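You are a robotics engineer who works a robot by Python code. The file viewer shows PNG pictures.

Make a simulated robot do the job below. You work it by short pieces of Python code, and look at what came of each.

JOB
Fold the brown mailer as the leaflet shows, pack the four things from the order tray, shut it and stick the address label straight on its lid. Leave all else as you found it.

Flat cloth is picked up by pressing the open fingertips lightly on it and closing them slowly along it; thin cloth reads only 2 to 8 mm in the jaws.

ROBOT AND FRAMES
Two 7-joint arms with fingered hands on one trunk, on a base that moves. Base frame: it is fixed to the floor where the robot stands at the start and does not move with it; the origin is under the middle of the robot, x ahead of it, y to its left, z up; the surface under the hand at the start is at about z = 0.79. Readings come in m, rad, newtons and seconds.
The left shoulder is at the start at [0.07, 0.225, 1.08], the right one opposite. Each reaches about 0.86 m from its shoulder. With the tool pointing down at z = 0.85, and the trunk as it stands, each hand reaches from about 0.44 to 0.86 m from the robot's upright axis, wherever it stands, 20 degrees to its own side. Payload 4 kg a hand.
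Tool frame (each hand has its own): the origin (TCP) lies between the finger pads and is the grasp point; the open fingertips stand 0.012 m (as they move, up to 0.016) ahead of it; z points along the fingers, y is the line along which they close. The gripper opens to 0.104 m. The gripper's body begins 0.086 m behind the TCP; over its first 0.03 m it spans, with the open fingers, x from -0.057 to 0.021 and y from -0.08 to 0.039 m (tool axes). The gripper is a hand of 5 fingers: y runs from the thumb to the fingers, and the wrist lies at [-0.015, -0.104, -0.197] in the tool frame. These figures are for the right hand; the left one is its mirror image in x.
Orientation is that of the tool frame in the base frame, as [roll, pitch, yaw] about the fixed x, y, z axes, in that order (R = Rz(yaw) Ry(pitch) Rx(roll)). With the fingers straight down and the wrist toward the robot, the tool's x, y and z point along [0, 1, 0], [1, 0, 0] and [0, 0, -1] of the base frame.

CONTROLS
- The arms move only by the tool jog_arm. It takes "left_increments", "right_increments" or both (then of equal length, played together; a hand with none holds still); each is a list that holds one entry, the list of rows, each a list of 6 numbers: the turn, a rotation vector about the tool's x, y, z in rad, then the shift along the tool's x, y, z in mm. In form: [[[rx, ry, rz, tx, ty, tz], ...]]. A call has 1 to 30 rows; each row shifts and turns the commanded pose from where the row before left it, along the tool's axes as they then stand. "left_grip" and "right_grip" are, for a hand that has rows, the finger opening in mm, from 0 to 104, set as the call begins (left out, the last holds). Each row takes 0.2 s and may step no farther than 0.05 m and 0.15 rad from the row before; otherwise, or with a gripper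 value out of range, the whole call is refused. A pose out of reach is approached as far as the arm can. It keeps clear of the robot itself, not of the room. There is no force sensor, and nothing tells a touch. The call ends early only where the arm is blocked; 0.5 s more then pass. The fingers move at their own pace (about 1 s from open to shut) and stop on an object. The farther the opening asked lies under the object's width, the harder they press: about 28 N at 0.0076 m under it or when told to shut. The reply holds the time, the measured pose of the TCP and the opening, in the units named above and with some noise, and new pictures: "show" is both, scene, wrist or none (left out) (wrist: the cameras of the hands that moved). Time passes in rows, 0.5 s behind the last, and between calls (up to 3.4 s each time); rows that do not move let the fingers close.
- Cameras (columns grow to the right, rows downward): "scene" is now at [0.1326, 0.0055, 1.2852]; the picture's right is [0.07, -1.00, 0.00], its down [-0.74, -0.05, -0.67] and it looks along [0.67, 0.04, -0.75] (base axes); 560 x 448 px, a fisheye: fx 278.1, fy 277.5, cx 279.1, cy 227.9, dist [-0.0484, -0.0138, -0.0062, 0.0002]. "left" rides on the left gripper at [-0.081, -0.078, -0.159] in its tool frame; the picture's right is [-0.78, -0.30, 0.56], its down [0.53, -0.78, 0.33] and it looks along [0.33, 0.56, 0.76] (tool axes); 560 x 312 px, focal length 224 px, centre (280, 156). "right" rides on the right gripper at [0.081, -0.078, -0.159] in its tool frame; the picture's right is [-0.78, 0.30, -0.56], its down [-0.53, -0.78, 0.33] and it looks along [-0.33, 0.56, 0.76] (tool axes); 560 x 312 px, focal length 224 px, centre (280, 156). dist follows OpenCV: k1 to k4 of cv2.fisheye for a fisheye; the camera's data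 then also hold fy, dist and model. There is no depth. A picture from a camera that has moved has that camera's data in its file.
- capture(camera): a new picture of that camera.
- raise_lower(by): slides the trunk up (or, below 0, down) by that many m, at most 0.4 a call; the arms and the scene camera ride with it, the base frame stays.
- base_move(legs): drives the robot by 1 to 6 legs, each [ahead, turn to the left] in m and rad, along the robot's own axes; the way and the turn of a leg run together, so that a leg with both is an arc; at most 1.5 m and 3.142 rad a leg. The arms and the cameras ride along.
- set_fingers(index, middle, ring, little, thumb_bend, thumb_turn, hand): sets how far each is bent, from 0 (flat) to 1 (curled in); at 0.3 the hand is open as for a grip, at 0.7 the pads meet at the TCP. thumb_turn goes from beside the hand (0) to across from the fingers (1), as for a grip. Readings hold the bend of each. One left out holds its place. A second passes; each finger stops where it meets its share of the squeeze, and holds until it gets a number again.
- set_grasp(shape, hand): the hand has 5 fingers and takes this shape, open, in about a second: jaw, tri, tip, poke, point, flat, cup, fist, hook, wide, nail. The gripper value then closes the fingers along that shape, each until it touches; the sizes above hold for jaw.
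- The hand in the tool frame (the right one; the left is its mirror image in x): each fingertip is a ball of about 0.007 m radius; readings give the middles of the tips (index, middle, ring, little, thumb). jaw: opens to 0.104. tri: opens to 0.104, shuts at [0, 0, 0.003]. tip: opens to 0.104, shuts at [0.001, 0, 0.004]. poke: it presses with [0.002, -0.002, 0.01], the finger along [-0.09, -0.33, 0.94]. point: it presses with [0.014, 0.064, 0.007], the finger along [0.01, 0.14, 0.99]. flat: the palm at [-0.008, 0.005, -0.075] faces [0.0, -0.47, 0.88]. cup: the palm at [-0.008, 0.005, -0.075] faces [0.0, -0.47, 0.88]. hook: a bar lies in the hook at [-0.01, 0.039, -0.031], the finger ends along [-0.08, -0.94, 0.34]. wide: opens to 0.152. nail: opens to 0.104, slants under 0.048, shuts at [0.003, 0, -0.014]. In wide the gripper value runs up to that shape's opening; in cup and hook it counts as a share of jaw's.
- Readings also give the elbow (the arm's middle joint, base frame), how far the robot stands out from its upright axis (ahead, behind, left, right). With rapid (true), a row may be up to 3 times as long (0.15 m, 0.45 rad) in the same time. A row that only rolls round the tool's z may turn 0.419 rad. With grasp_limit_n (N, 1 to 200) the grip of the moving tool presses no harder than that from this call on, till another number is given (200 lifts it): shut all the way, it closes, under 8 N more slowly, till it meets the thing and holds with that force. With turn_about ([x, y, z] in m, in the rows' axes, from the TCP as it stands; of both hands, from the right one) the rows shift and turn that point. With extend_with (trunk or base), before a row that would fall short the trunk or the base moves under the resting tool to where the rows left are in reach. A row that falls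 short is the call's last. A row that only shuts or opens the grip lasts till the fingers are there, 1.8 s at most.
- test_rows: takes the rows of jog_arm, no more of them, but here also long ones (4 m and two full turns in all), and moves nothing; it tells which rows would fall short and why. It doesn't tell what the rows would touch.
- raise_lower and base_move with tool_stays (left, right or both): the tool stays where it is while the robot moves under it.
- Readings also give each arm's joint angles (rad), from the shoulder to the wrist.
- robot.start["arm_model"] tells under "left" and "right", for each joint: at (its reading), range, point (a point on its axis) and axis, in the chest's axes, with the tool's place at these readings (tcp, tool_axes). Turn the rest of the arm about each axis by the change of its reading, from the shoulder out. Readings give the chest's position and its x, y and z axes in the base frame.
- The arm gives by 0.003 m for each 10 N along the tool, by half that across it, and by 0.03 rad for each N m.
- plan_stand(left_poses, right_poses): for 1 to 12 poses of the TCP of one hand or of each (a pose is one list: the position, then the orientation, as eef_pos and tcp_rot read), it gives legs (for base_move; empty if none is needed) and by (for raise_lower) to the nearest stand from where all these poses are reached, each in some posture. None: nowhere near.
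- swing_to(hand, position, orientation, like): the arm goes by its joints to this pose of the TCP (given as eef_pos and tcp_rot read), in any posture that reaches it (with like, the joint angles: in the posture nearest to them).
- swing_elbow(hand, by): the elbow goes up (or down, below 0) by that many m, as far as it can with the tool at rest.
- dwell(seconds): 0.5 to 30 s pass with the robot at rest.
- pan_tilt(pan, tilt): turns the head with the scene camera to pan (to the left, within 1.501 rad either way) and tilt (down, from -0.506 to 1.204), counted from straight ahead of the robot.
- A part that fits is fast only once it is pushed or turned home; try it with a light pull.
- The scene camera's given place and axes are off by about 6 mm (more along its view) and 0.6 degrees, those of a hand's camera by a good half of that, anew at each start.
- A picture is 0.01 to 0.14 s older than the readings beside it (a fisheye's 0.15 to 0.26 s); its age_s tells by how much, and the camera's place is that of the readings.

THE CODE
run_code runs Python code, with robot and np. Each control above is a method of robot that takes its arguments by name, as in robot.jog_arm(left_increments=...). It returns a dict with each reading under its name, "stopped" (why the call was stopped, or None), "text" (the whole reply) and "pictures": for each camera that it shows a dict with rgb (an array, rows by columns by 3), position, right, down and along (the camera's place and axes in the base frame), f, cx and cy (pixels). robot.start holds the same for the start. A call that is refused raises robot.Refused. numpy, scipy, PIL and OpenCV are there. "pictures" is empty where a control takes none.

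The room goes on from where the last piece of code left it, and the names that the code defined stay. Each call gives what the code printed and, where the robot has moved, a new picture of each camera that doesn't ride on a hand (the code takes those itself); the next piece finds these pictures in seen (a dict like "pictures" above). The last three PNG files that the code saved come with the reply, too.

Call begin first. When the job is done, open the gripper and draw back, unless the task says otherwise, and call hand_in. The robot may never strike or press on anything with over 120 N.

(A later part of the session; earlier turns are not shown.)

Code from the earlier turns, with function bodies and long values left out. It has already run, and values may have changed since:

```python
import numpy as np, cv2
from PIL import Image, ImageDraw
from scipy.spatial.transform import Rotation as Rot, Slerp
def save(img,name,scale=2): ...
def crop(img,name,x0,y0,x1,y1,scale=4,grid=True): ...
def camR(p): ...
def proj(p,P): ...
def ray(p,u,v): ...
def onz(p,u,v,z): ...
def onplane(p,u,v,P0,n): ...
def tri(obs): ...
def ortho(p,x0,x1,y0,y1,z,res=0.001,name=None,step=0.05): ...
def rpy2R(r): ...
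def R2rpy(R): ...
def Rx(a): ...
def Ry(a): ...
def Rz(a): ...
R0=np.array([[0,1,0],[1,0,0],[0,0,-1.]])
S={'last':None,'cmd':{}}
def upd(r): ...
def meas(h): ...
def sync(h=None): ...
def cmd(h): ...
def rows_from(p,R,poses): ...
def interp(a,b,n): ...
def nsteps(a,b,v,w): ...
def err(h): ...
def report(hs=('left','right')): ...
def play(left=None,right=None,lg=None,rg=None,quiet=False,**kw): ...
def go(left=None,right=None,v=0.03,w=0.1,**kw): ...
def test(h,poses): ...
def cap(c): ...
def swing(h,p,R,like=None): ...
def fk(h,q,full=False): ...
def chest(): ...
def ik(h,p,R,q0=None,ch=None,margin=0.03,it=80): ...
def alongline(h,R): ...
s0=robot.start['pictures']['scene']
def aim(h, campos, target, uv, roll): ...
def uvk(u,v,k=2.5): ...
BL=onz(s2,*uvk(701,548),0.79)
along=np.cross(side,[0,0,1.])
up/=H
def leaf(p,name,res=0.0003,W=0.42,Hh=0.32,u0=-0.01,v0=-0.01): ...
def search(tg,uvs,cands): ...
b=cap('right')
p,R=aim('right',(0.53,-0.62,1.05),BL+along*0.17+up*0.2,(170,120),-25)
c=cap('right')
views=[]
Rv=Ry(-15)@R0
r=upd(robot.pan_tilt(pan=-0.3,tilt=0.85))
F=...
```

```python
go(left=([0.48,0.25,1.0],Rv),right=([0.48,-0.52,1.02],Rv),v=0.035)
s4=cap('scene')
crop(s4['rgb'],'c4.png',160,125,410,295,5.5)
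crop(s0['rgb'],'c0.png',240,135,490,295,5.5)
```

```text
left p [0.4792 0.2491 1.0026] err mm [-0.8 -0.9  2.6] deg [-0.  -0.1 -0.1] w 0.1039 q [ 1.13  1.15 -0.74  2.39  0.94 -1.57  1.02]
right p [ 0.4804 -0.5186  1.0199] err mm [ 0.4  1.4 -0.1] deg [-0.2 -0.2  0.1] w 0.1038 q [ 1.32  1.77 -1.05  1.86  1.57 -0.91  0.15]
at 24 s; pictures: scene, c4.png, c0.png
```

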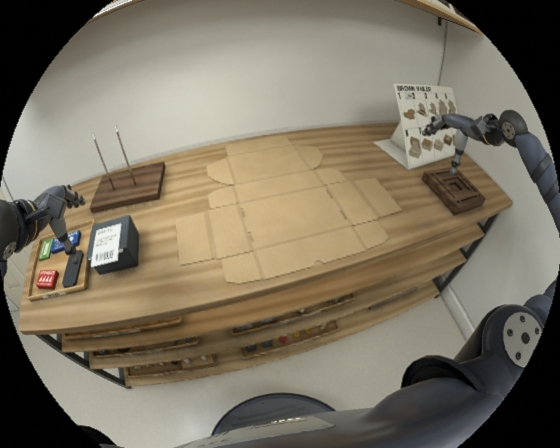

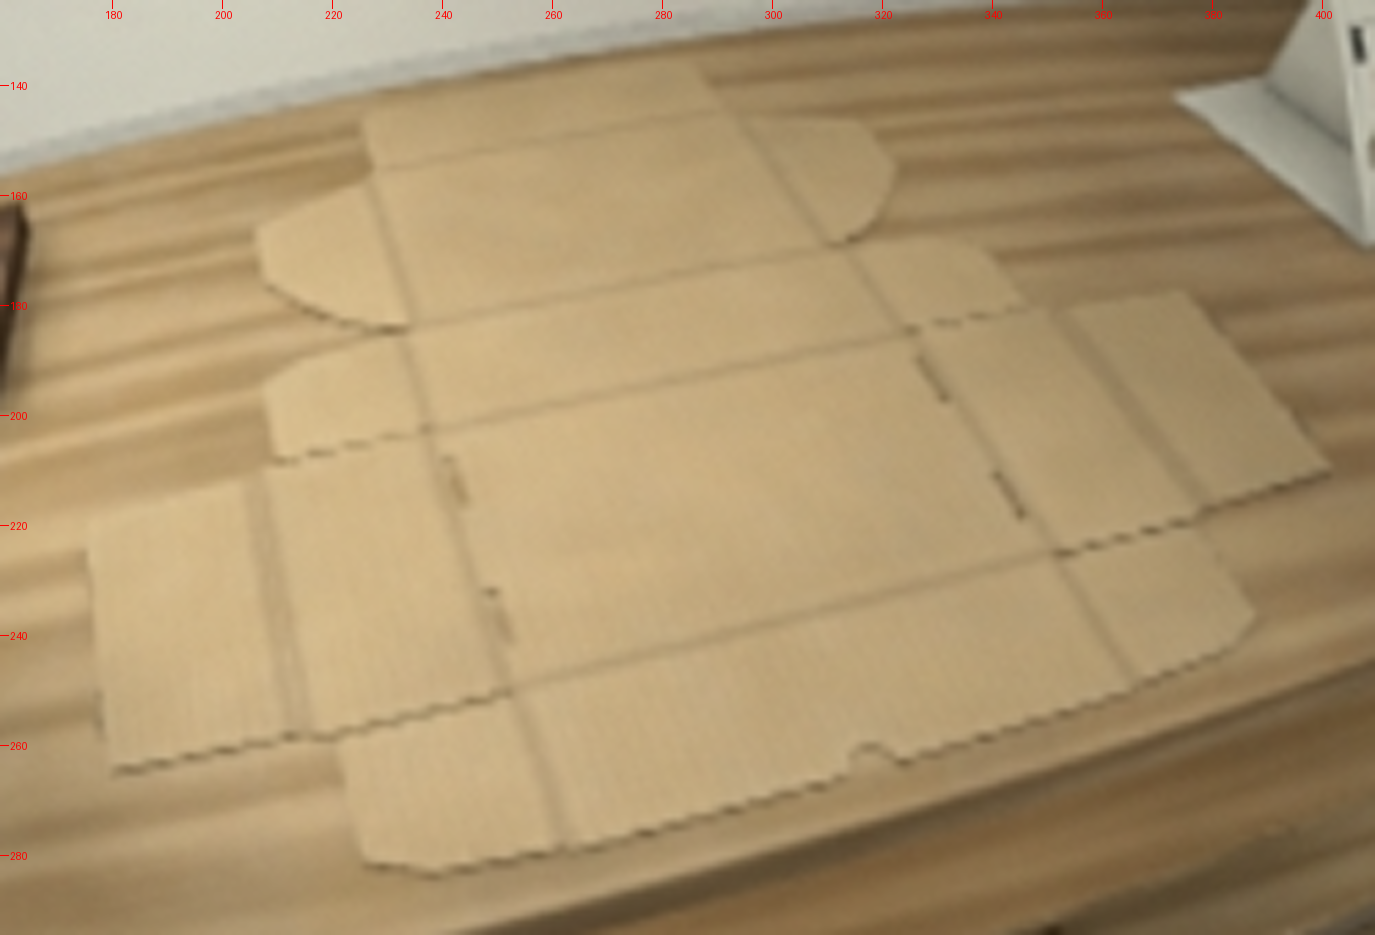

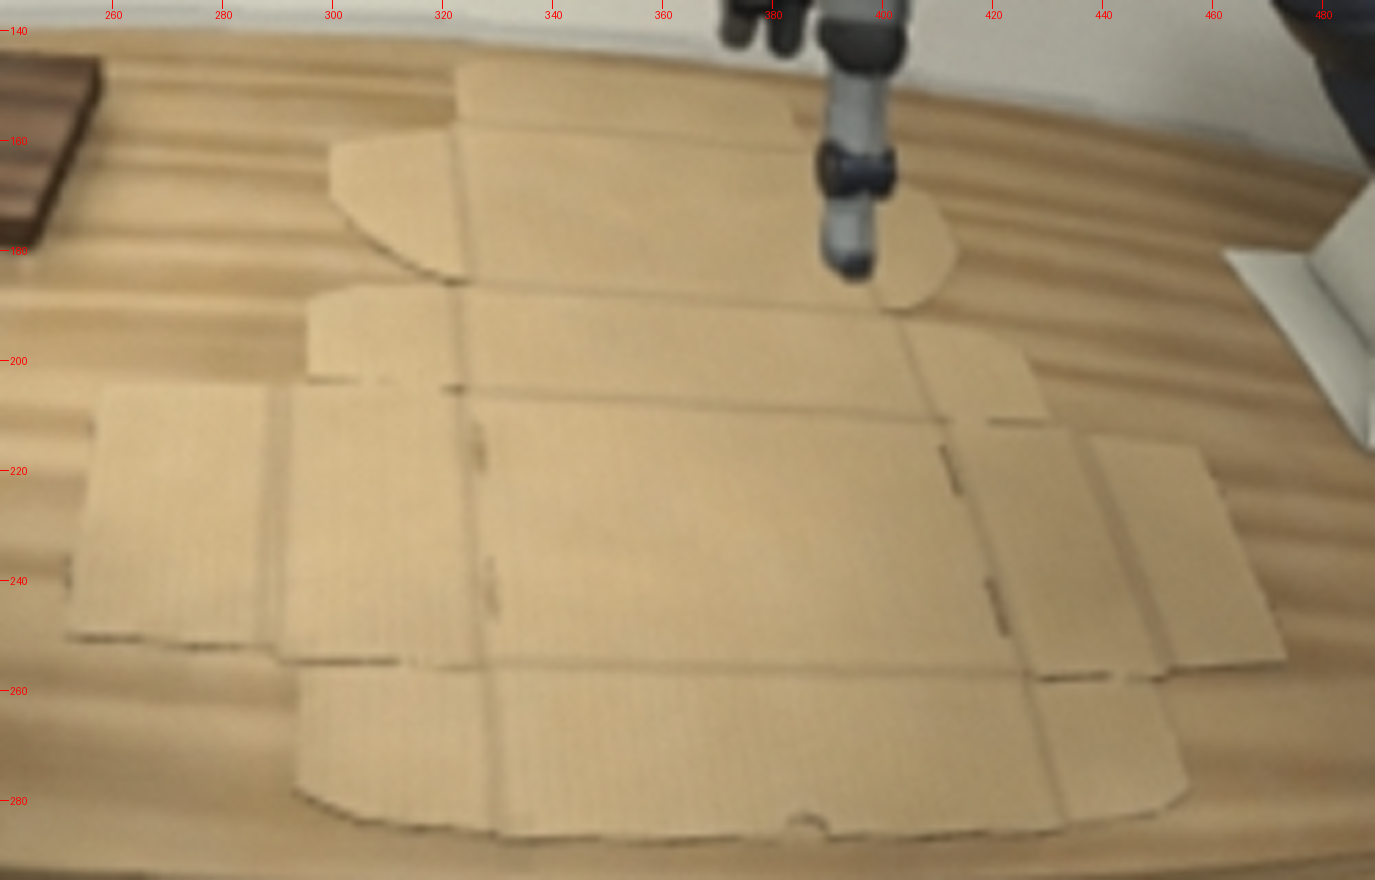

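```python
from scipy.optimize import least_squares
def cu(X,Y,x0,y0,s=5.5): return ((X+0.5)/s-0.5+x0,(Y+0.5)/s-0.5+y0)
allv=views+[s4,s0]; camof=['right']*3+['left']*3+['scene']*2
G={k_:[(i,)+uvk(u,v) for i,u,v in o] for k_,o in F.items() if k_!='l_dust'}
def add(k_,*o):
    for i,u,v in o:
        G.setdefault(k_,[]).append((i,)+(uvk(u,v) if i<6 else cu(u,v,160,125) if i==6 else cu(u,v,240,135)))
add('base_lr',(3,1153,271),(4,972,240),(5,915,435),(2,253,168),(6,430,427),(7,463,389))
add('lr_slot_far',(3,1194,288),(4,1000,256),(5,937,458),(2,224,194))
add('lr_slot_near',(3,1249,321),(4,1038,286),(5,961,499),(2,161,226))
add('lf_slot_far',(3,1356,396),(4,1111,353),(5,1014,586),(2,33,295),(6,491,591))
add('lf_slot_near',(4,1171,405),(5,1053,647))
add('base_lf',(4,1208,458),(5,1075,706),(6,513,691),(7,484,667))
add('dust_root_l',(3,1072,203),(4,921,177),(5,877,352),(6,408,328),(7,468,283))
add('l_dust_far',(3,902,198),(4,787,179),(5,764,315),(0,137,7),(2,366,2),(6,256,230),(7,329,147))
add('l_dust_near',(3,930,225),(4,805,205),(5,777,351),(0,93,20),(2,317,16))
add('lr_ear',(3,1023,341),(4,857,314),(5,817,486),(2,82,53),(6,276,462),(7,308,379))
add('l_inner_far',(3,893,438),(4,737,408),(6,87,521),(7,103,383))
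add('l_inner_near',(3,1020,671),(4,802,628),(6,112,772),(7,66,636))
add('l_outer_near',(3,1237,608),(4,981,559),(5,902,764))
add('lf_ear2',(4,1111,723),(6,364,863),(7,295,790))
add('base_rr',(5,1355,182),(6,908,330))
add('dust_root_r',(5,1207,140),(6,828,243))
add('r_dust',(5,1181,19),(6,861,121))
add('r_dust_near',(5,1243,33),(0,576,354),(1,564,195),(6,898,166),(7,958,247))
add('rr_ear',(6,1027,306),(7,1049,423))
add('r_inner_far',(6,1184,291),(7,1198,449))
add('r_inner_near',(1,552,667),(6,1333,470),(7,1287,658))
add('base_rf',(6,1053,553),(7,1028,677))
add('rf_slot_far',(6,996,471),(7,988,578)); add('rf_slot_near',(6,1023,519),(7,1007,637))
add('rr_slot_far',(6,919,357),(7,943,446)); add('rr_slot_near',(6,947,402),(7,959,494))
def corr(p,x):
    q=dict(p); C=camR(p); q['position']=p['position']+C@x[:3]; C2=C@Rot.from_rotvec(x[3:6]).as_matrix()
    q['right'],q['down'],q['along']=C2.T; return q
names=list(G); X0=np.array([tri([(allv[i],u,v) for i,u,v in G[k_]])[0] for k_ in names])
ci={'right':0,'left':1,'scene':2}
def resid(x):
    cs=x[:18].reshape(3,6); pv=x[18:18+48].reshape(8,6); P=x[66:].reshape(-1,3)
    V=[corr(corr(v,cs[ci[c_]]),pv[i]) for i,(v,c_) in enumerate(zip(allv,camof))]; out=[]
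    for j,k_ in enumerate(names):
        for i,u,v in G[k_]: out+=list((proj(V[i],P[j])[0]-[u,v])/0.5)
    for c_ in range(3):
        s=1 if c_==2 else 0.6
        out+=list(cs[c_,:3]/(0.005*s))+list(cs[c_,3:]/(0.008*s))
    out+=list((pv[:,:3]/0.0005).ravel())+list((pv[:,3:]/0.001).ravel())
    out+=list((P[:,2]-P[:,2].mean())/0.002)
    return np.array(out)
sol=least_squares(resid,np.r_[np.zeros(66),X0.ravel()],loss='soft_l1',x_scale=0.001)
CS={c_:sol.x[:18].reshape(3,6)[i] for c_,i in ci.items()}
print(CS); P=sol.x[66:].reshape(-1,3)
for k_,p_ in zip(names,P): print(k_,p_)
print(np.sqrt(np.mean(resid(sol.x)[:2*sum(len(v) for v in G.values())]**2))*0.5)
```

```text
{'right': array([-0.0002,  0.001 ,  0.0021,  0.0008, -0.0018, -0.0052]), 'left': array([-0.0005,  0.0002, -0.0016, -0.0009,  0.002 , -0.0026]), 'scene': array([ 0.0014,  0.0005, -0.0027,  0.0139,  0.0036, -0.    ])}
rr_slot_far [ 0.6525 -0.3311  0.793 ]
rr_slot_near [ 0.6193 -0.3318  0.7932]
rf_slot_far [ 0.5658 -0.3316  0.793 ]
rf_slot_near [ 0.5325 -0.3325  0.7929]
rr_ear [ 0.6801 -0.4104  0.7919]
r_inner_far [ 0.6701 -0.5086  0.7929]
r_dust [ 0.8796 -0.3973  0.7929]
base_rr [ 0.6767 -0.3347  0.7923]
base_rf [ 0.5086 -0.3365  0.7926]
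dust_root_r [ 0.7605 -0.3263  0.7917]
dust_root_l [ 0.7582 -0.0888  0.7912]
tuck_root_l [ 0.9155 -0.0925  0.7924]
base_lr [ 0.6743 -0.0824  0.7923]
lr_slot_far [ 0.6505 -0.0866  0.7922]
lr_slot_near [ 0.6166 -0.0871  0.794 ]
lf_slot_far [ 0.5639 -0.0874  0.7921]
lf_slot_near [ 0.531  -0.0882  0.792 ]
base_lf [ 0.5067 -0.0834  0.7924]
l_dust_far [ 0.8781 -0.0159  0.7926]
l_dust_near [ 0.8275 -0.0159  0.7907]
lr_ear [ 0.6769 -0.007   0.792 ]
l_inner_far [0.6619 0.0896 0.7941]
l_inner_near [0.5134 0.0888 0.7914]
l_outer_near [0.5074 0.0021 0.7923]
lf_ear2 [ 0.4434 -0.0075  0.792 ]
r_dust_near [ 0.8289 -0.3994  0.792 ]
r_inner_near [ 0.5197 -0.511   0.7919]
0.6853376211015312
at 24 s; pictures: none, as the robot has not moved
```

```python
_cap=cap
def cap(c): return corr(_cap(c),CS[c])
views=[corr(v,CS[c_]) for v,c_ in zip(views,camof)]; s4=corr(s4,CS['scene']); s0=corr(s0,CS['scene'])
def shape(h,s):
    r=upd(robot.set_grasp(shape=s,hand=h)); return r
def grip(h,g,n=1,**kw):
    return play(**{h:[cmd(h)]*n,h[0]+'g':g},quiet=True,**kw)
def fingers(h,**kw):
    return upd(robot.set_fingers(hand=h,**kw))
def tips(h):
    p,R=meas(h); return p+np.array(S['last'][h+'_fingertips'])@R.T
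def hs(h): 
    r=S['last']; print(r[h+'_shape'],r[h+'_gripper_width'],r[h+'_bend'],'\n  ',r[h+'_fingertips'])
Rh=Rz(70)@Ry(-35)@R0
print(test('right',[(np.array([0.42,-0.10,1.02]),Rh)]))
go(right=([0.42,-0.10,1.02],Rh),v=0.035)
ims=[]
def snap():
    s=cap('scene'); uv=proj(s,meas('right')[0])[0].astype(int)
    ims.append(cv2.resize(s['rgb'][uv[1]-100:uv[1]+50,uv[0]-70:uv[0]+130],None,fx=2.3,fy=2.3,interpolation=cv2.INTER_CUBIC))
hs('right'); snap()
shape('right','nail'); hs('right')
for g in [48,30,10]:
    grip('right',g); hs('right')
    if g==30: snap(); w1=cap('right')
shape('right','flat'); hs('right'); snap()
shape('right','point'); hs('right'); snap()
shape('right','poke'); hs('right'); snap()
shape('right','hook'); hs('right'); snap()
Image.fromarray(np.vstack([np.hstack(ims[:3]),np.hstack(ims[3:])])).save('h.png')
crop(w1['rgb'],'w1.png',200,90,400,312,4)
```

```text
every row is in reach
right fingertips at the last pose, as now bent (base frame): [[0.431, -0.051, 1.05], [0.447, -0.055, 1.049], [0.462, -0.063, 1.053], [0.472, -0.08, 1.067], [0.403, -0.143, 0.983]]
right p [ 0.4178 -0.0969  1.0176] err mm [-2.2  3.1 -2.4] deg [ 0.1 -0.3 -0.1] w 0.1038 q [ 1.34  1.28 -1.18  2.28  2.05 -0.53 -0.44]
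jaw 0.1038 [0.3, 0.3, 0.3, 0.3, 0.3, 0.97] 
   [[0.0064, 0.0584, 0.0028], [-0.0116, 0.0597, 0.0041], [-0.0283, 0.0592, -0.0003], [-0.0429, 0.0571, -0.0191], [0.0002, -0.0588, 0.0027]]
nail 0.1032 [0.31, 0.92, 0.93, 0.93, 0.3, 0.97] 
   [[0.0014, 0.058, 0.0037], [-0.0093, -0.0028, -0.0446], [-0.0256, -0.0069, -0.0525], [-0.0375, -0.0091, -0.0565], [0.0002, -0.0588, 0.0027]]
nail 0.0475 [0.64, 0.93, 0.95, 0.96, 0.38, 1.0] 
   [[0.0004, 0.0272, -0.0133], [-0.0087, -0.0035, -0.0484], [-0.0255, -0.0071, -0.0545], [-0.0366, -0.0077, -0.0619], [-0.0003, -0.0305, -0.0119]]
nail 0.0296 [0.71, 0.93, 0.95, 0.96, 0.5, 1.0] 
   [[0.002, 0.0205, -0.0136], [-0.0087, -0.0035, -0.0484], [-0.0255, -0.0071, -0.0545], [-0.0353, -0.008, -0.0623], [0.0006, -0.0227, -0.0156]]
nail 0.0092 [0.74, 0.93, 0.95, 0.96, 0.5, 1.0] 
   [[0.0033, 0.0111, -0.0147], [-0.0087, -0.0035, -0.0484], [-0.0255, -0.007, -0.056], [-0.037, -0.008, -0.0622], [0.003, -0.0123, -0.0144]]
flat 0.096 [0.02, 0.03, 0.05, 0.19, 0.73, 0.2] 
   [[0.0112, 0.0941, -0.0238], [-0.0111, 0.1031, -0.0162], [-0.0331, 0.0932, -0.0194], [-0.0548, 0.0651, -0.0269], [0.0461, 0.0529, -0.0457]]
point 0.0001 [0.26, 0.96, 0.97, 0.96, 0.97, 0.59] 
   [[0.0138, 0.0659, -0.0007], [-0.0108, -0.0075, -0.051], [-0.0242, -0.009, -0.0594], [-0.038, -0.0102, -0.0611], [0.0186, 0.033, -0.027]]
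poke 0.0001 [0.7, 0.9, 0.91, 0.93, 1.0, 0.94] 
   [[0.0012, 0.0041, 0.0034], [-0.0095, -0.0033, -0.0419], [-0.025, -0.0074, -0.0488], [-0.0382, -0.0075, -0.058], [0.0109, 0.0006, -0.0394]]
hook 0.0397 [0.56, 0.49, 0.56, 0.62, 0.74, 0.14] 
   [[0.0084, 0.0342, -0.0149], [-0.0112, 0.0404, -0.0086], [-0.0292, 0.032, -0.0144], [-0.0482, 0.025, -0.0277], [0.048, 0.0494, -0.0423]]
at 38 s; pictures: scene, h.png, w1.png
```

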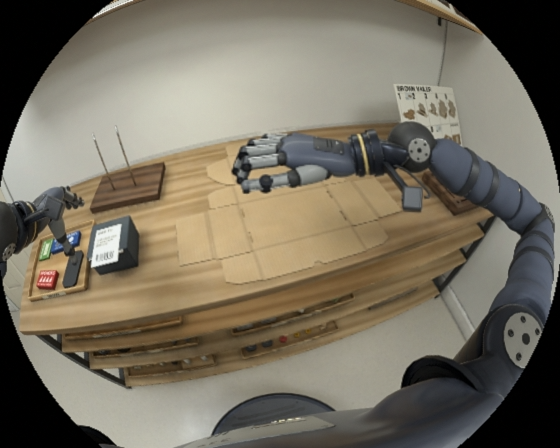

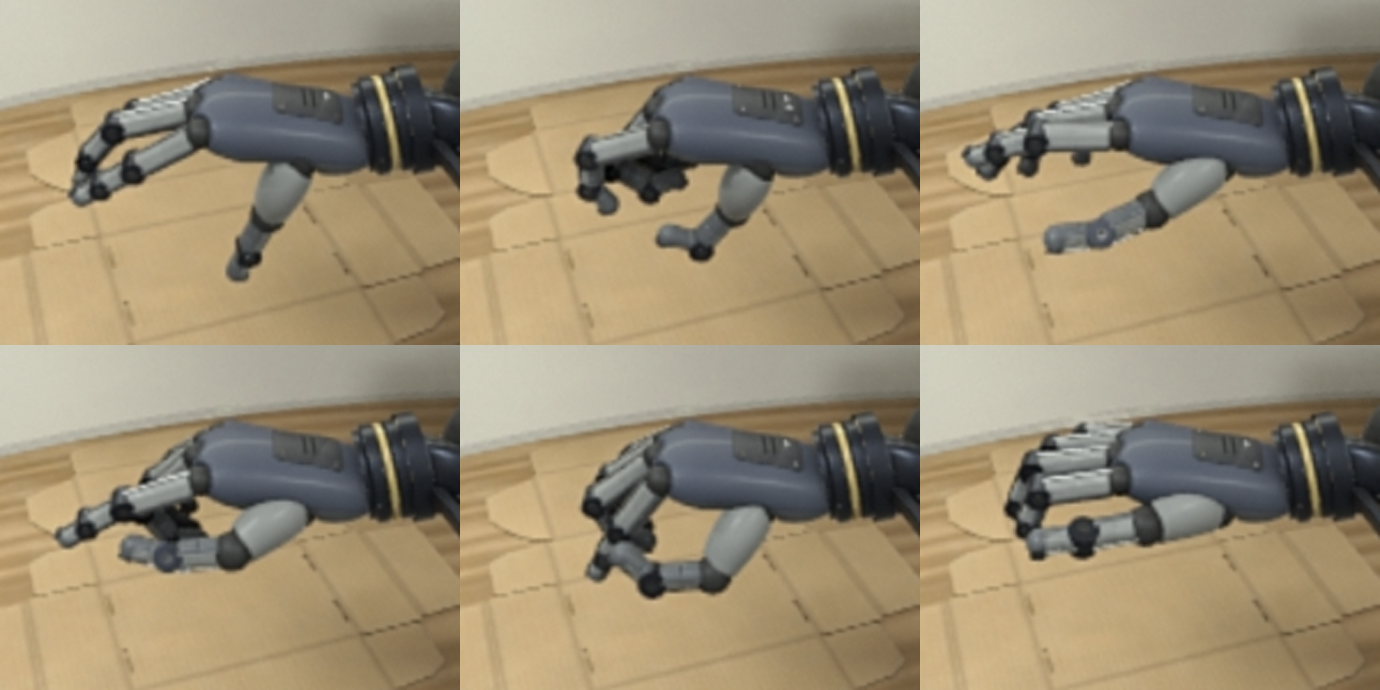

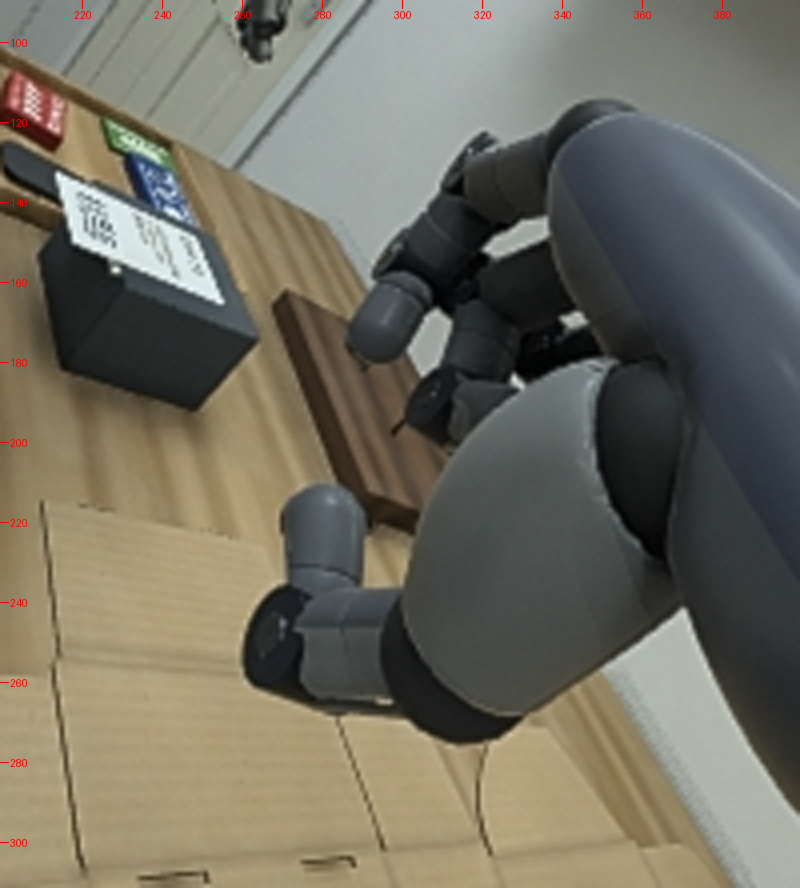

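```python
import datetime
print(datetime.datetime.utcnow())
ims=[]; FT={}
shape('right','jaw')
for b_ in [0,0.15,0.3,0.45,0.6,0.7,0.85,1.0]:
    r=fingers('right',index=b_,middle=b_,ring=b_,little=b_,thumb_bend=0.0,thumb_turn=0.0)
    if b_==0: upd(robot.dwell(seconds=0.7))
    FT[b_]=np.array(S['last']['right_fingertips']); print(b_); hs('right')
    if b_ in (0,0.45,0.7): snap()
fingers('right',index=0,middle=0,ring=0,little=0)
TT={}
for tt in [0,0.5,1.0]:
    for tb in [0,0.3,0.5,0.7,1.0]:
        r=fingers('right',thumb_bend=tb,thumb_turn=tt); TT[(tt,tb)]=np.array(r['right_fingertips'][4]); print(tt,tb,r['right_bend'][4:],TT[(tt,tb)])
        if (tt,tb) in [(0,1.0),(1.0,0),(1.0,0.7)]: snap()
Image.fromarray(np.vstack([np.hstack(ims[:3]),np.hstack(ims[3:])])).save('h.png')
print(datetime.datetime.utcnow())
```

```text
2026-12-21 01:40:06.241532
0
fingers 0.1541 [0.1, 0.0, 0.0, 0.13, 0.07, 0.48] 
   [[0.0102, 0.0847, -0.0123], [-0.011, 0.1069, -0.0189], [-0.0326, 0.0974, -0.0243], [-0.0507, 0.0676, -0.0267], [0.0742, -0.0712, -0.032]]
0.15
fingers 0.1587 [0.15, 0.15, 0.15, 0.14, 0.11, 0.11] 
   [[0.0092, 0.079, -0.0079], [-0.0112, 0.0841, -0.0026], [-0.0295, 0.0807, -0.0099], [-0.0472, 0.0681, -0.0266], [0.1055, -0.0492, -0.0743]]
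0.3
fingers 0.1566 [0.32, 0.3, 0.3, 0.3, 0.0, 0.03] 
   [[0.0059, 0.0548, 0.0041], [-0.0108, 0.0584, 0.0039], [-0.0271, 0.0603, -0.0005], [-0.0439, 0.0572, -0.0192], [0.1061, -0.0467, -0.09]]
0.45
fingers 0.1505 [0.41, 0.44, 0.45, 0.44, 0.0, 0.03] 
   [[0.0057, 0.0449, 0.005], [-0.0111, 0.0403, 0.0042], [-0.0286, 0.0407, 0.0006], [-0.0434, 0.0427, -0.013], [0.1061, -0.0467, -0.09]]
0.6
fingers 0.1382 [0.6, 0.6, 0.6, 0.47, 0.0, 0.03] 
   [[0.0061, 0.0197, 0.0031], [-0.011, 0.0205, 0.0039], [-0.0283, 0.021, 0.0004], [-0.0476, 0.0371, -0.0113], [0.1061, -0.0467, -0.09]]
0.7
fingers 0.1325 [0.7, 0.7, 0.7, 0.57, 0.0, 0.03] 
   [[0.0067, 0.0068, 0.004], [-0.0111, 0.0079, 0.0041], [-0.0283, 0.0066, 0.0006], [-0.0413, 0.0237, -0.0084], [0.1061, -0.0467, -0.09]]
0.85
fingers 0.1196 [0.79, 0.82, 0.82, 0.63, 0.0, 0.03] 
   [[0.0037, -0.01, -0.0104], [-0.0095, -0.0136, -0.0214], [-0.0252, -0.0154, -0.0228], [-0.0409, 0.0131, -0.0087], [0.1061, -0.0467, -0.09]]
1.0
fingers 0.1062 [0.88, 0.95, 0.94, 0.72, 0.0, 0.03] 
   [[0.0049, -0.0178, -0.0334], [-0.0104, -0.0154, -0.0478], [-0.0227, -0.0211, -0.0512], [-0.0406, -0.0013, -0.0121], [0.1061, -0.0467, -0.09]]
0 0 [0.0, 0.03] [ 0.1061 -0.0467 -0.09  ]
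0 0.3 [0.34, 0.02] [ 0.1074 -0.0282 -0.08  ]
0 0.5 [0.41, 0.09] [ 0.1014 -0.0054 -0.0733]
0 0.7 [0.34, 0.09] [ 0.0943  0.0151 -0.0674]
0 1.0 [0.99, 0.25] [ 0.0526  0.042  -0.0527]
0.5 0 [0.09, 0.37] [ 0.0797 -0.0677 -0.0358]
0.5 0.3 [0.31, 0.51] [ 0.0702 -0.0553 -0.0208]
0.5 0.5 [0.32, 0.58] [ 0.0702 -0.0461 -0.0176]
0.5 0.7 [0.0, 0.45] [ 0.0627 -0.0182 -0.0106]
0.5 1.0 [0.9, 0.28] [ 0.044   0.0249 -0.0226]
1.0 0 [0.03, 0.46] [ 0.0712 -0.0714 -0.0299]
1.0 0.3 [0.32, 0.97] [ 0.0061 -0.0597  0.0009]
1.0 0.5 [0.32, 1.0] [-0.0011 -0.0475  0.0037]
1.0 0.7 [0.32, 1.0] [-0.0012 -0.0166  0.0049]
1.0 1.0 [0.82, 0.83] [ 0.0051  0.0182 -0.0067]
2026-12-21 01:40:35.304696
at 70 s; pictures: scene, h.png
```

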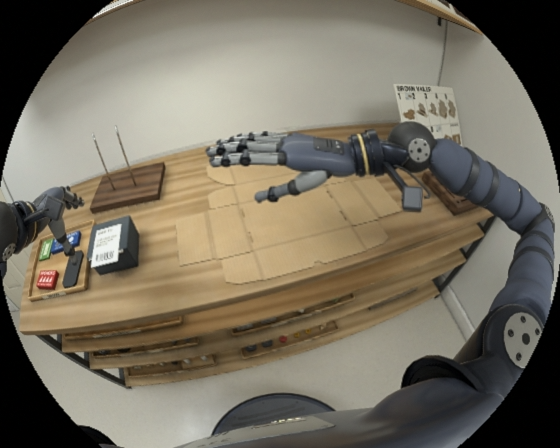

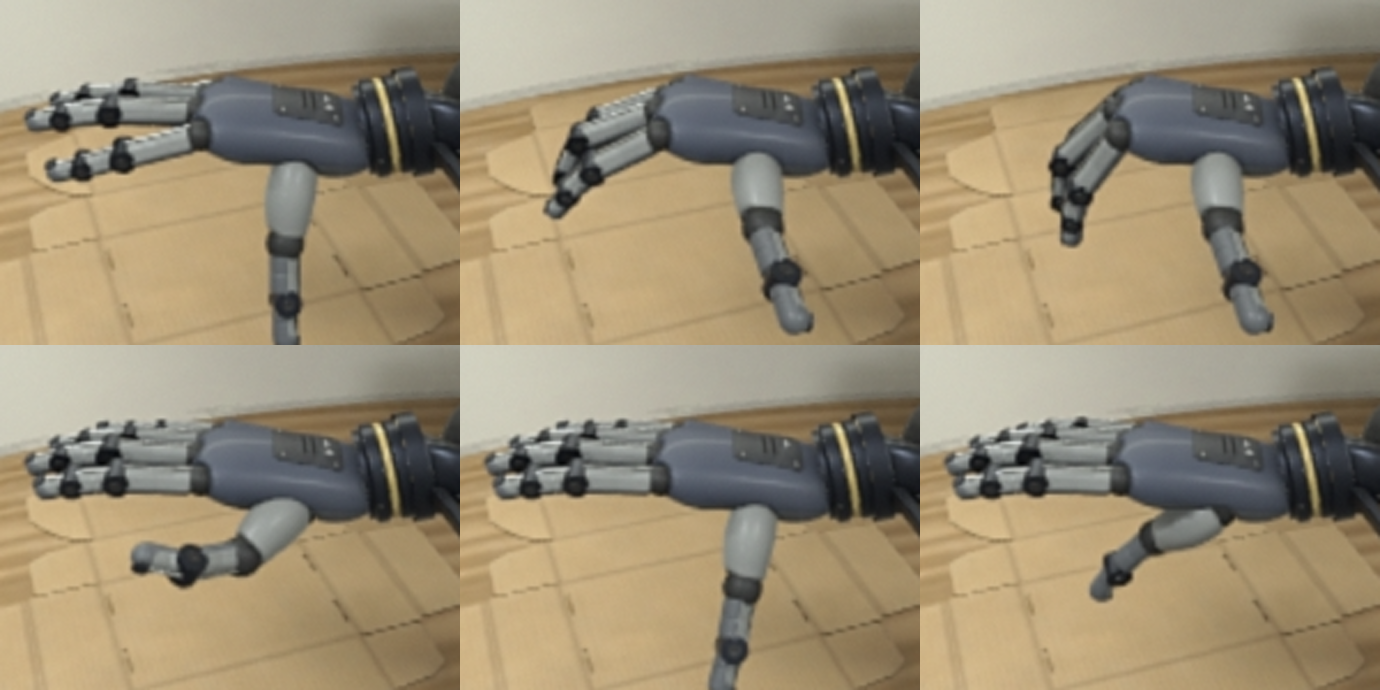

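```python
shape('right','jaw')
go(right=([0.45,-0.25,1.03],Rv),left=([0.45,0.25,1.03],Rv),v=0.035)
r=upd(robot.pan_tilt(pan=-1.5,tilt=0.7)); A_=r['pictures']['scene']['rgb']
r=upd(robot.pan_tilt(pan=1.5,tilt=0.7)); B_=r['pictures']['scene']['rgb']
save(np.hstack([B_,A_]),'sides.png',1.25)
r=upd(robot.pan_tilt(pan=0.6,tilt=0.85)); s5=corr(r['pictures']['scene'],CS['scene'])
print(r['stands out'])
```

```text
left p [0.4506 0.2496 1.029 ] err mm [ 0.6 -0.4 -1. ] deg [ 0.  -0.1  0. ] w 0.1039 q [ 1.2   1.17 -0.67  2.45  1.06 -1.66  1.04]
right p [ 0.4511 -0.248   1.0303] err mm [1.1 2.  0.3] deg [ 0.1 -0.2 -0.3] w 0.0989 q [ 1.69  1.29 -1.22  2.45  1.12 -1.47  1.15]
[0.521, 0.27, 0.599, 0.604]
at 80 s; pictures: scene, sides.png
```

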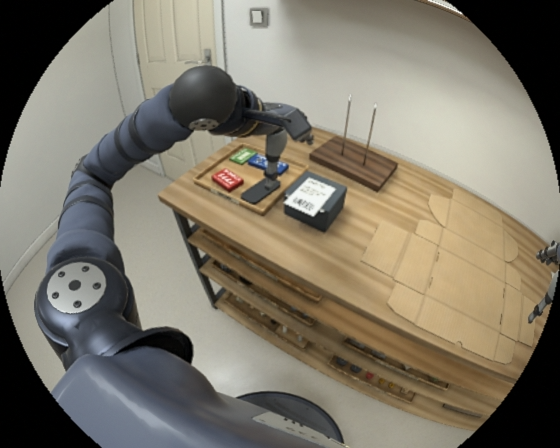

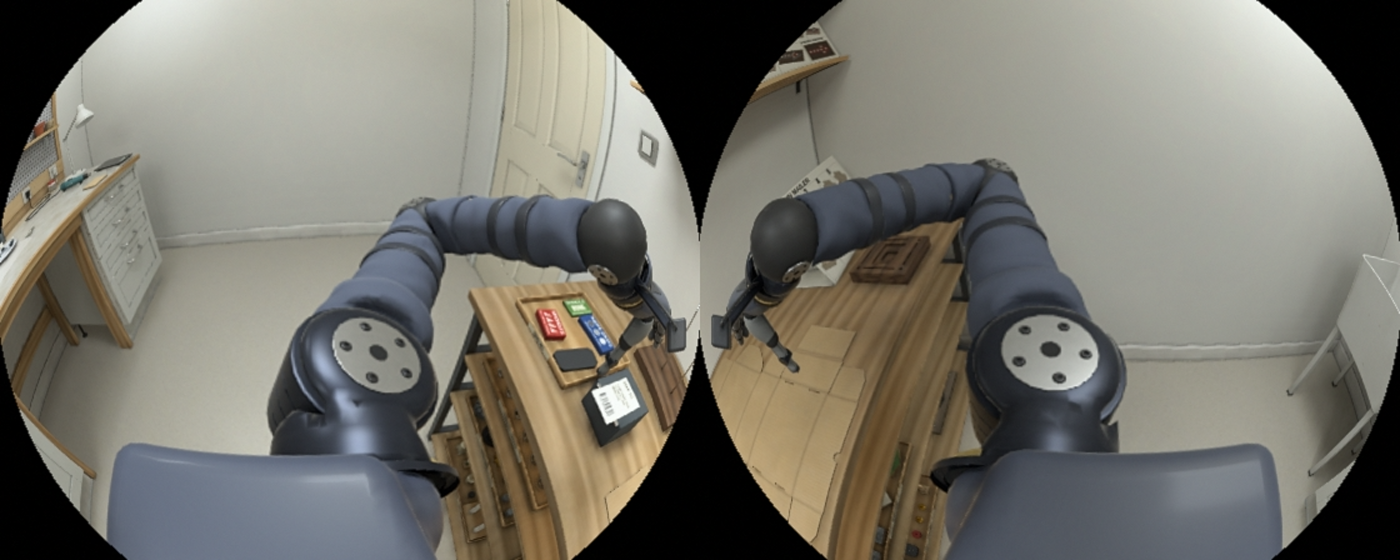

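```python
r=upd(robot.raise_lower(by=0.12)); print(r['stopped'])
r=upd(robot.base_move(legs=[[-0.12,0],[0,-1.047],[0.2425,0],[0,1.047]])); print(r['stopped'],r['robot x, y, heading'])
r=upd(robot.pan_tilt(pan=0.0,tilt=0.95)); sync(); report()
s6=corr(r['pictures']['scene'],CS['scene']); print(s6['position'],chest())
ortho(s6,0.33,1.03,-0.62,0.25,0.792,res=0.0007,name='o.png');
```

```text
None
None [0.0035, -0.2155, -0.011]
left p [0.4542 0.0352 1.1477] err mm [0. 0. 0.] deg [0. 0. 0.] w 0.1039 q [ 1.2   1.17 -0.67  2.45  1.06 -1.65  1.04]
right p [ 0.4494 -0.4638  1.1504] err mm [0. 0. 0.] deg [0. 0. 0.] w 0.0989 q [ 1.69  1.29 -1.21  2.45  1.12 -1.47  1.15]
[ 0.1254 -0.2133  1.4034] (array([ 0.0015, -0.2106,  1.2051]), array([[ 0.9999,  0.0107,  0.0001],
       [-0.0107,  0.9999,  0.    ],
       [-0.0001,  0.    ,  1.    ]]))
at 92 s; pictures: scene, o.png
```

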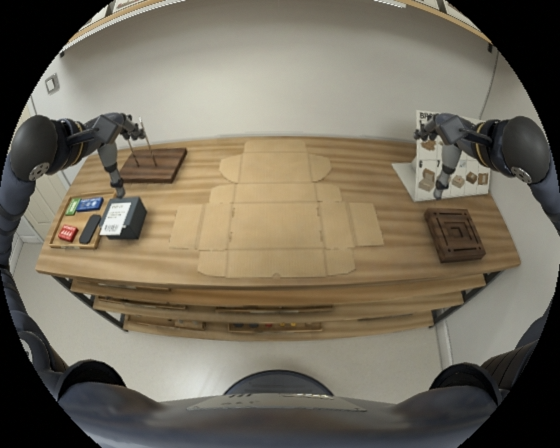

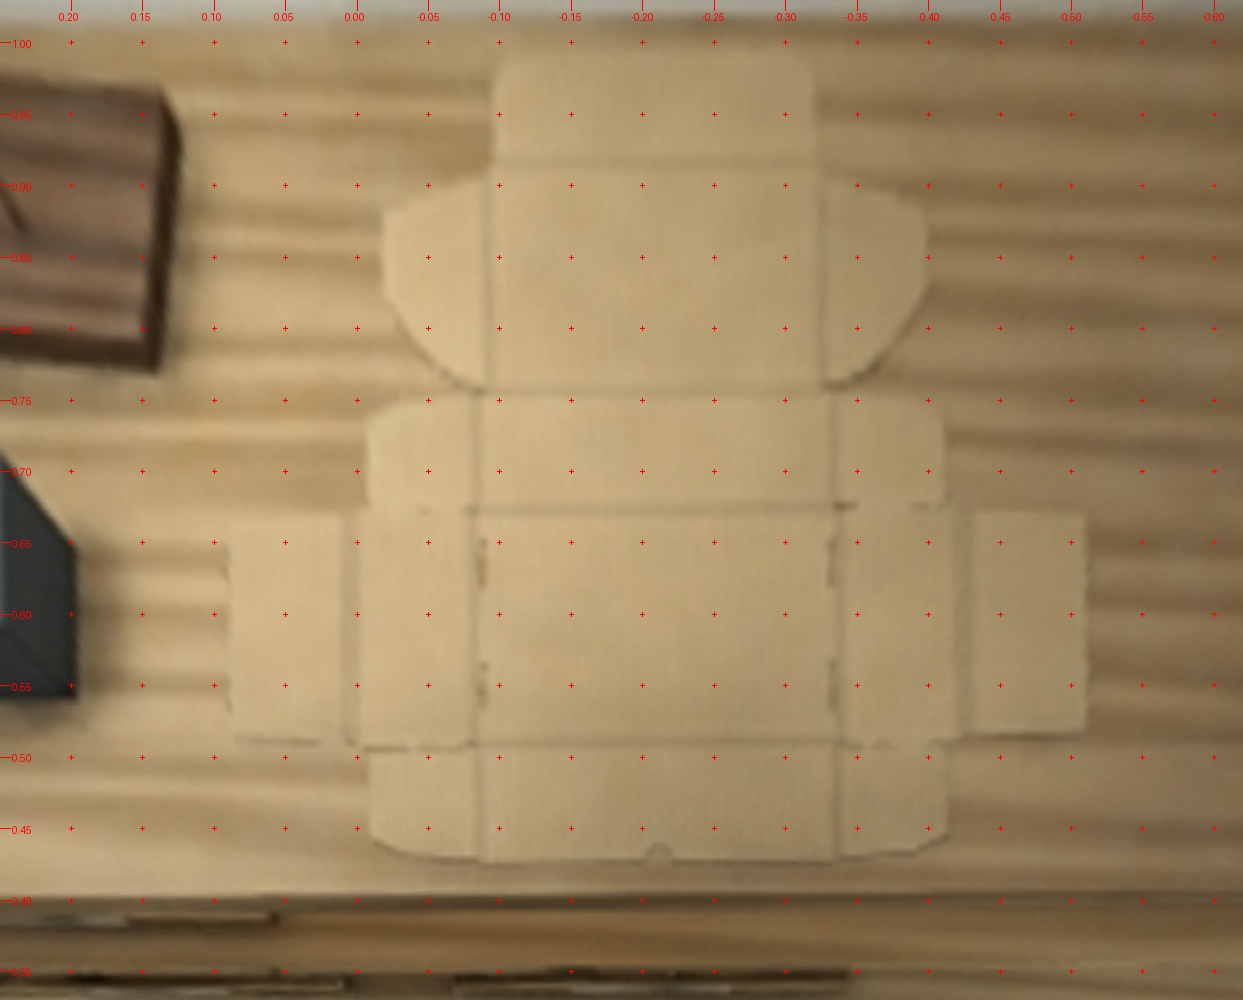

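```python
lib3 = r'''
A_,B_,H_=0.082,0.128,0.083
BOX=dict(x=0.592,y=-0.2095,z=0.7915,yaw=0.45,roll=0,pitch=0,F=0,Bk=0,lid=0,tuck=0,eFL=0,eFR=0,eBL=0,eBR=0,dL=0,dR=0,sL=0,sR=0,iL=0,iR=0)
def T(R=np.eye(3),t=(0,0,0)):
    M=np.eye(4); M[:3,:3]=R; M[:3,3]=t; return M
def frames(b):
    # each panel frame: x runs away from its hinge, y along the hinge, z to the inside face
    W=T(Rz(b['yaw'])@Ry(b['pitch'])@Rx(b['roll']),(b['x'],b['y'],b['z'])); f={'base':W}
    def ch(par,t,dirn,ang): return f[par]@T(Rz(dirn),t)@T(Ry(-ang))
    f['F']=ch('base',(-A_,0,0),180,b['F']); f['Bk']=ch('base',(A_,0,0),0,b['Bk'])
    f['eFL']=ch('F',(0,-0.125,0),-90,b['eFL']); f['eFR']=ch('F',(0,0.125,0),90,b['eFR'])
    f['eBL']=ch('Bk',(0,0.125,0),90,b['eBL']); f['eBR']=ch('Bk',(0,-0.125,0),-90,b['eBR'])
    f['lid']=ch('Bk',(0.084,0,0),0,b['lid']); f['tuck']=ch('lid',(0.158,0,0),0,b['tuck'])
    f['dL']=ch('lid',(0,0.118,0),90,b['dL']); f['dR']=ch('lid',(0,-0.118,0),-90,b['dR'])
    for s,sg in (('L',1),('R',-1)):
        f['s'+s]=ch('base',(0,sg*B_,0),90*sg,b['s'+s]); f['p'+s]=ch('s'+s,(0.083,0,0),0,b['i'+s]/2); f['i'+s]=ch('p'+s,(0.007,0,0),0,b['i'+s]/2)
    return f
def rect(l,w): return [(0,-w),(l,-w),(l,w),(0,w)]
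ear=[(0,0.002),(0.076,0.002),(0.076,0.066),(0.047,0.079),(0,0.079)]
dust=[(0,0.002),(0.02,0.007),(0.04,0.021),(0.058,0.042),(0.073,0.069),(0.073,0.120),(0,0.149)]
mir=lambda P:[(x,-y) for x,y in P]
POLY={'base':[(-A_,-B_),(A_,-B_),(A_,B_),(-A_,B_)],'F':rect(0.083,0.125),'Bk':rect(0.084,0.125),'eFL':ear,'eFR':mir(ear),'eBL':mir(ear),'eBR':ear,
 'lid':rect(0.158,0.118),'tuck':[(0,-0.113),(0.06,-0.112),(0.076,-0.098),(0.076,0.098),(0.06,0.112),(0,0.113)],'dL':mir(dust),'dR':dust,
 'sL':rect(0.083,0.081),'sR':rect(0.083,0.081),'pL':rect(0.007,0.075),'pR':rect(0.007,0.075),'iL':rect(0.081,0.075),'iR':rect(0.081,0.075)}
def pt(b,panel,x,y,z=0): return (frames(b)[panel]@np.array([x,y,z,1.]))[:3]
def polys(b):
    f=frames(b); return {k:np.array([(f[k]@np.array([x,y,0,1.]))[:3] for x,y in P]) for k,P in POLY.items()}
def overlay(p,b,name,box=None,scale=3,extra=None,only=None,gain=1.0):
    h,w=p['rgb'].shape[:2]; x0,y0,x1,y1=box or (0,0,w,h)
    im=cv2.resize(p['rgb'][y0:y1,x0:x1],None,fx=scale,fy=scale,interpolation=cv2.INTER_CUBIC)
    im=np.clip(im*gain,0,255).astype(np.uint8)
    def px(P): return (proj(p,P)-[x0-0.5,y0-0.5])*scale-0.5
    if b is not None:
      for k,P in polys(b).items():
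        if only and k not in only: continue
        for i in range(len(P)):
            a,c=P[i],P[(i+1)%len(P)]; L=a+(c-a)*np.linspace(0,1,max(2,int(np.linalg.norm(c-a)/0.005)))[:,None]
            ok=((L-p['position'])@p['along'])>0.02
            for u,v in px(L[ok]) if ok.any() else []:
                if abs(u)<5000 and abs(v)<5000: cv2.circle(im,(int(round(u)),int(round(v))),1,(255,0,0),-1)
    if extra is not None:
        for u,v in px(np.array(extra)):
            if abs(u)<5000 and abs(v)<5000: cv2.circle(im,(int(round(u)),int(round(v))),3,(0,255,0),1)
    if name: Image.fromarray(im).save(name)
    return im
def look(name='look.png',b=None,box=(150,90,410,310),scale=4.5,**kw):
    s=cap('scene'); S['scene']=s; overlay(s,b,name,box,scale,**kw); return s
def touch(h,d,step=0.001,n=12,thr=0.0012,rows=1):
    d=np.array(d,float); e0=err(h)[0]@d; t0=np.array(S['last'][h+'_fingertips'])
    for i in range(n):
        p,R=cmd(h); play(**{h:[(p+d*step,R)]*rows},quiet=True)
        e=err(h)[0]; t=np.array(S['last'][h+'_fingertips'])
        print('cmd',np.round(cmd(h)[0],4),'err',np.round(e,1),'rot',np.round(err(h)[1],1),'tipz',np.round(tips(h)[:,2],4),'defl',np.round(np.linalg.norm(t-t0,axis=1)*1000,1))
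        if e0-e@d>thr*1000: break
'''
open('lib3.py','w').write(lib3); exec(lib3)
RL=Rz(-60)@R0
print(test('left',[(np.array([0.60,-0.17,0.90]),RL),(np.array([0.60,-0.17,0.80]),RL)]))
go(right=([0.45,-0.46,1.0],R0),left=([0.58,-0.14,0.95],RL),v=0.035)
go(left=([0.60,-0.17,0.83],RL),v=0.025)
go(left=([0.60,-0.17,0.81],RL),v=0.01)
touch('left',(0,0,-1),step=0.0015,n=9,thr=0.002)
look(b=BOX,extra=tips('left'));
```

```text
every row is in reach
left fingertips at the last pose, as now bent (base frame): [[0.623, -0.224, 0.798], [0.639, -0.216, 0.797], [0.654, -0.208, 0.801], [0.665, -0.198, 0.82], [0.57, -0.119, 0.799]]
left p [ 0.5799 -0.1414  0.9521] err mm [-0.1 -1.4  2.1] deg [ 0.2 -0.   0.1] w 0.1039 q [ 1.09  0.58 -1.04  1.6   1.28 -1.19 -0.18]
right p [ 0.4492 -0.4597  1.0004] err mm [-0.8  0.3  0.4] deg [-0.2 -0.2  0.1] w 0.0989 q [ 1.44  1.25 -1.45  2.37  0.94 -1.32  1.18]
left p [ 0.5979 -0.1735  0.8305] err mm [-2.1 -3.5  0.5] deg [ 0.2 -0.   0.1] w 0.1039 q [ 0.94  0.43 -1.1   1.35  1.17 -0.98 -0.31]
left p [ 0.5994 -0.1721  0.8109] err mm [-0.6 -2.1  0.9] deg [ 0.2 -0.   0.1] w 0.1039 q [ 0.92  0.42 -1.11  1.31  1.17 -0.95 -0.35]
cmd [ 0.6    -0.17    0.8085] err [-0.4 -2.2  0.3] rot [ 0.2 -0.   0.1] tipz [0.8055 0.8048 0.8091 0.8278 0.8077] defl [0. 0. 0. 0. 0.]
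cmd [ 0.6   -0.17   0.807] err [ 0.4 -0.5  1.2] rot [ 0.2 -0.   0.1] tipz [0.8049 0.8042 0.8085 0.8272 0.8071] defl [0. 0. 0. 0. 0.]
cmd [ 0.6    -0.17    0.8055] err [ 2.  -0.4  1.2] rot [0.2 0.1 0.2] tipz [0.8034 0.8026 0.8069 0.8256 0.8056] defl [0. 0. 0. 0. 0.]
cmd [ 0.6   -0.17   0.804] err [0.7 0.  0.6] rot [0.2 0.1 0.2] tipz [0.8013 0.8005 0.8048 0.8235 0.8035] defl [0. 0. 0. 0. 0.]
cmd [ 0.6    -0.17    0.8025] err [-2.  -1.5  2. ] rot [ 0.1 -0.   0.2] tipz [0.8013 0.8005 0.8048 0.8236 0.8033] defl [0. 0. 0. 0. 0.]
cmd [ 0.6   -0.17   0.801] err [-1.8 -1.6  3. ] rot [-0.2 -0.4  0.2] tipz [0.8012 0.8005 0.8048 0.8236 0.8024] defl [0. 0. 0. 0. 0.]
at 100 s; pictures: scene, look.png
```

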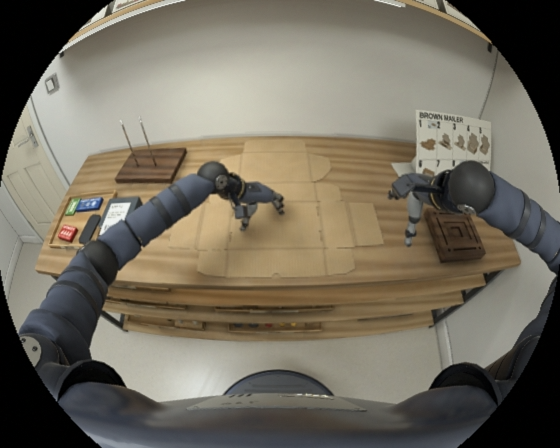

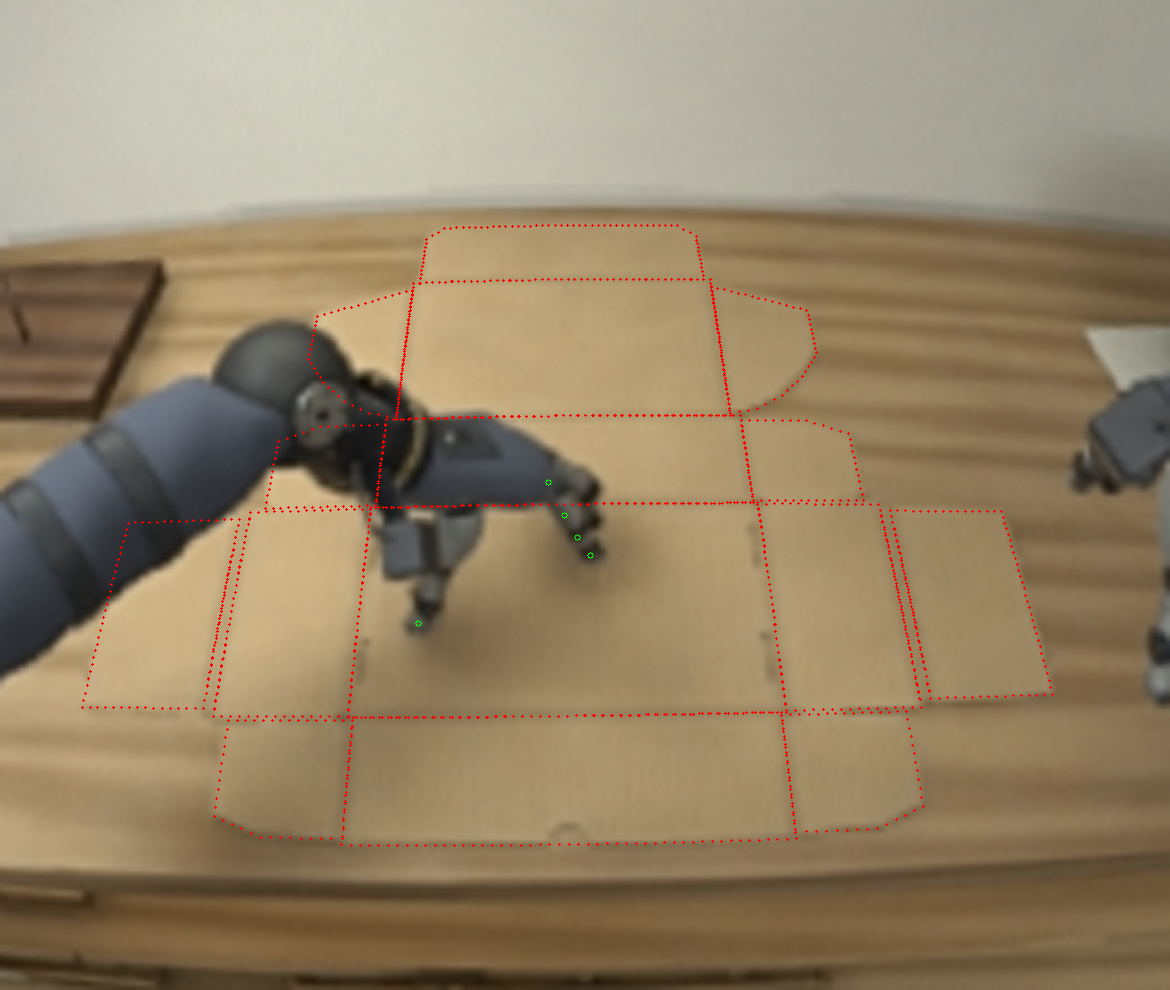

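```python
go(left=([0.60,-0.17,0.7998],RL),v=0.002)
go(left=([0.53,-0.17,0.7998],RL),v=0.006)
BOX['x']-=0.07
s=look(b=BOX,extra=tips('left'),box=(150,110,410,330)); print(tips('left'))
```

```text
left p [ 0.5999 -0.172   0.8042] err mm [-0.1 -2.   4.4] deg [-0.3 -0.4  0.2] w 0.1032 q [ 0.91  0.42 -1.11  1.3   1.17 -0.92 -0.36]
left p [ 0.5299 -0.1725  0.8036] err mm [-0.1 -2.5  3.8] deg [-0.3 -0.4  0.3] w 0.1029 q [ 0.81  0.55 -1.14  1.61  1.02 -0.92 -0.13]
[[ 0.5539 -0.2262  0.801 ]
 [ 0.5679 -0.2174  0.8015]
 [ 0.5843 -0.2101  0.8046]
 [ 0.5956 -0.1997  0.8234]
 [ 0.5007 -0.1223  0.8018]]
at 103 s; pictures: scene, look.png
```

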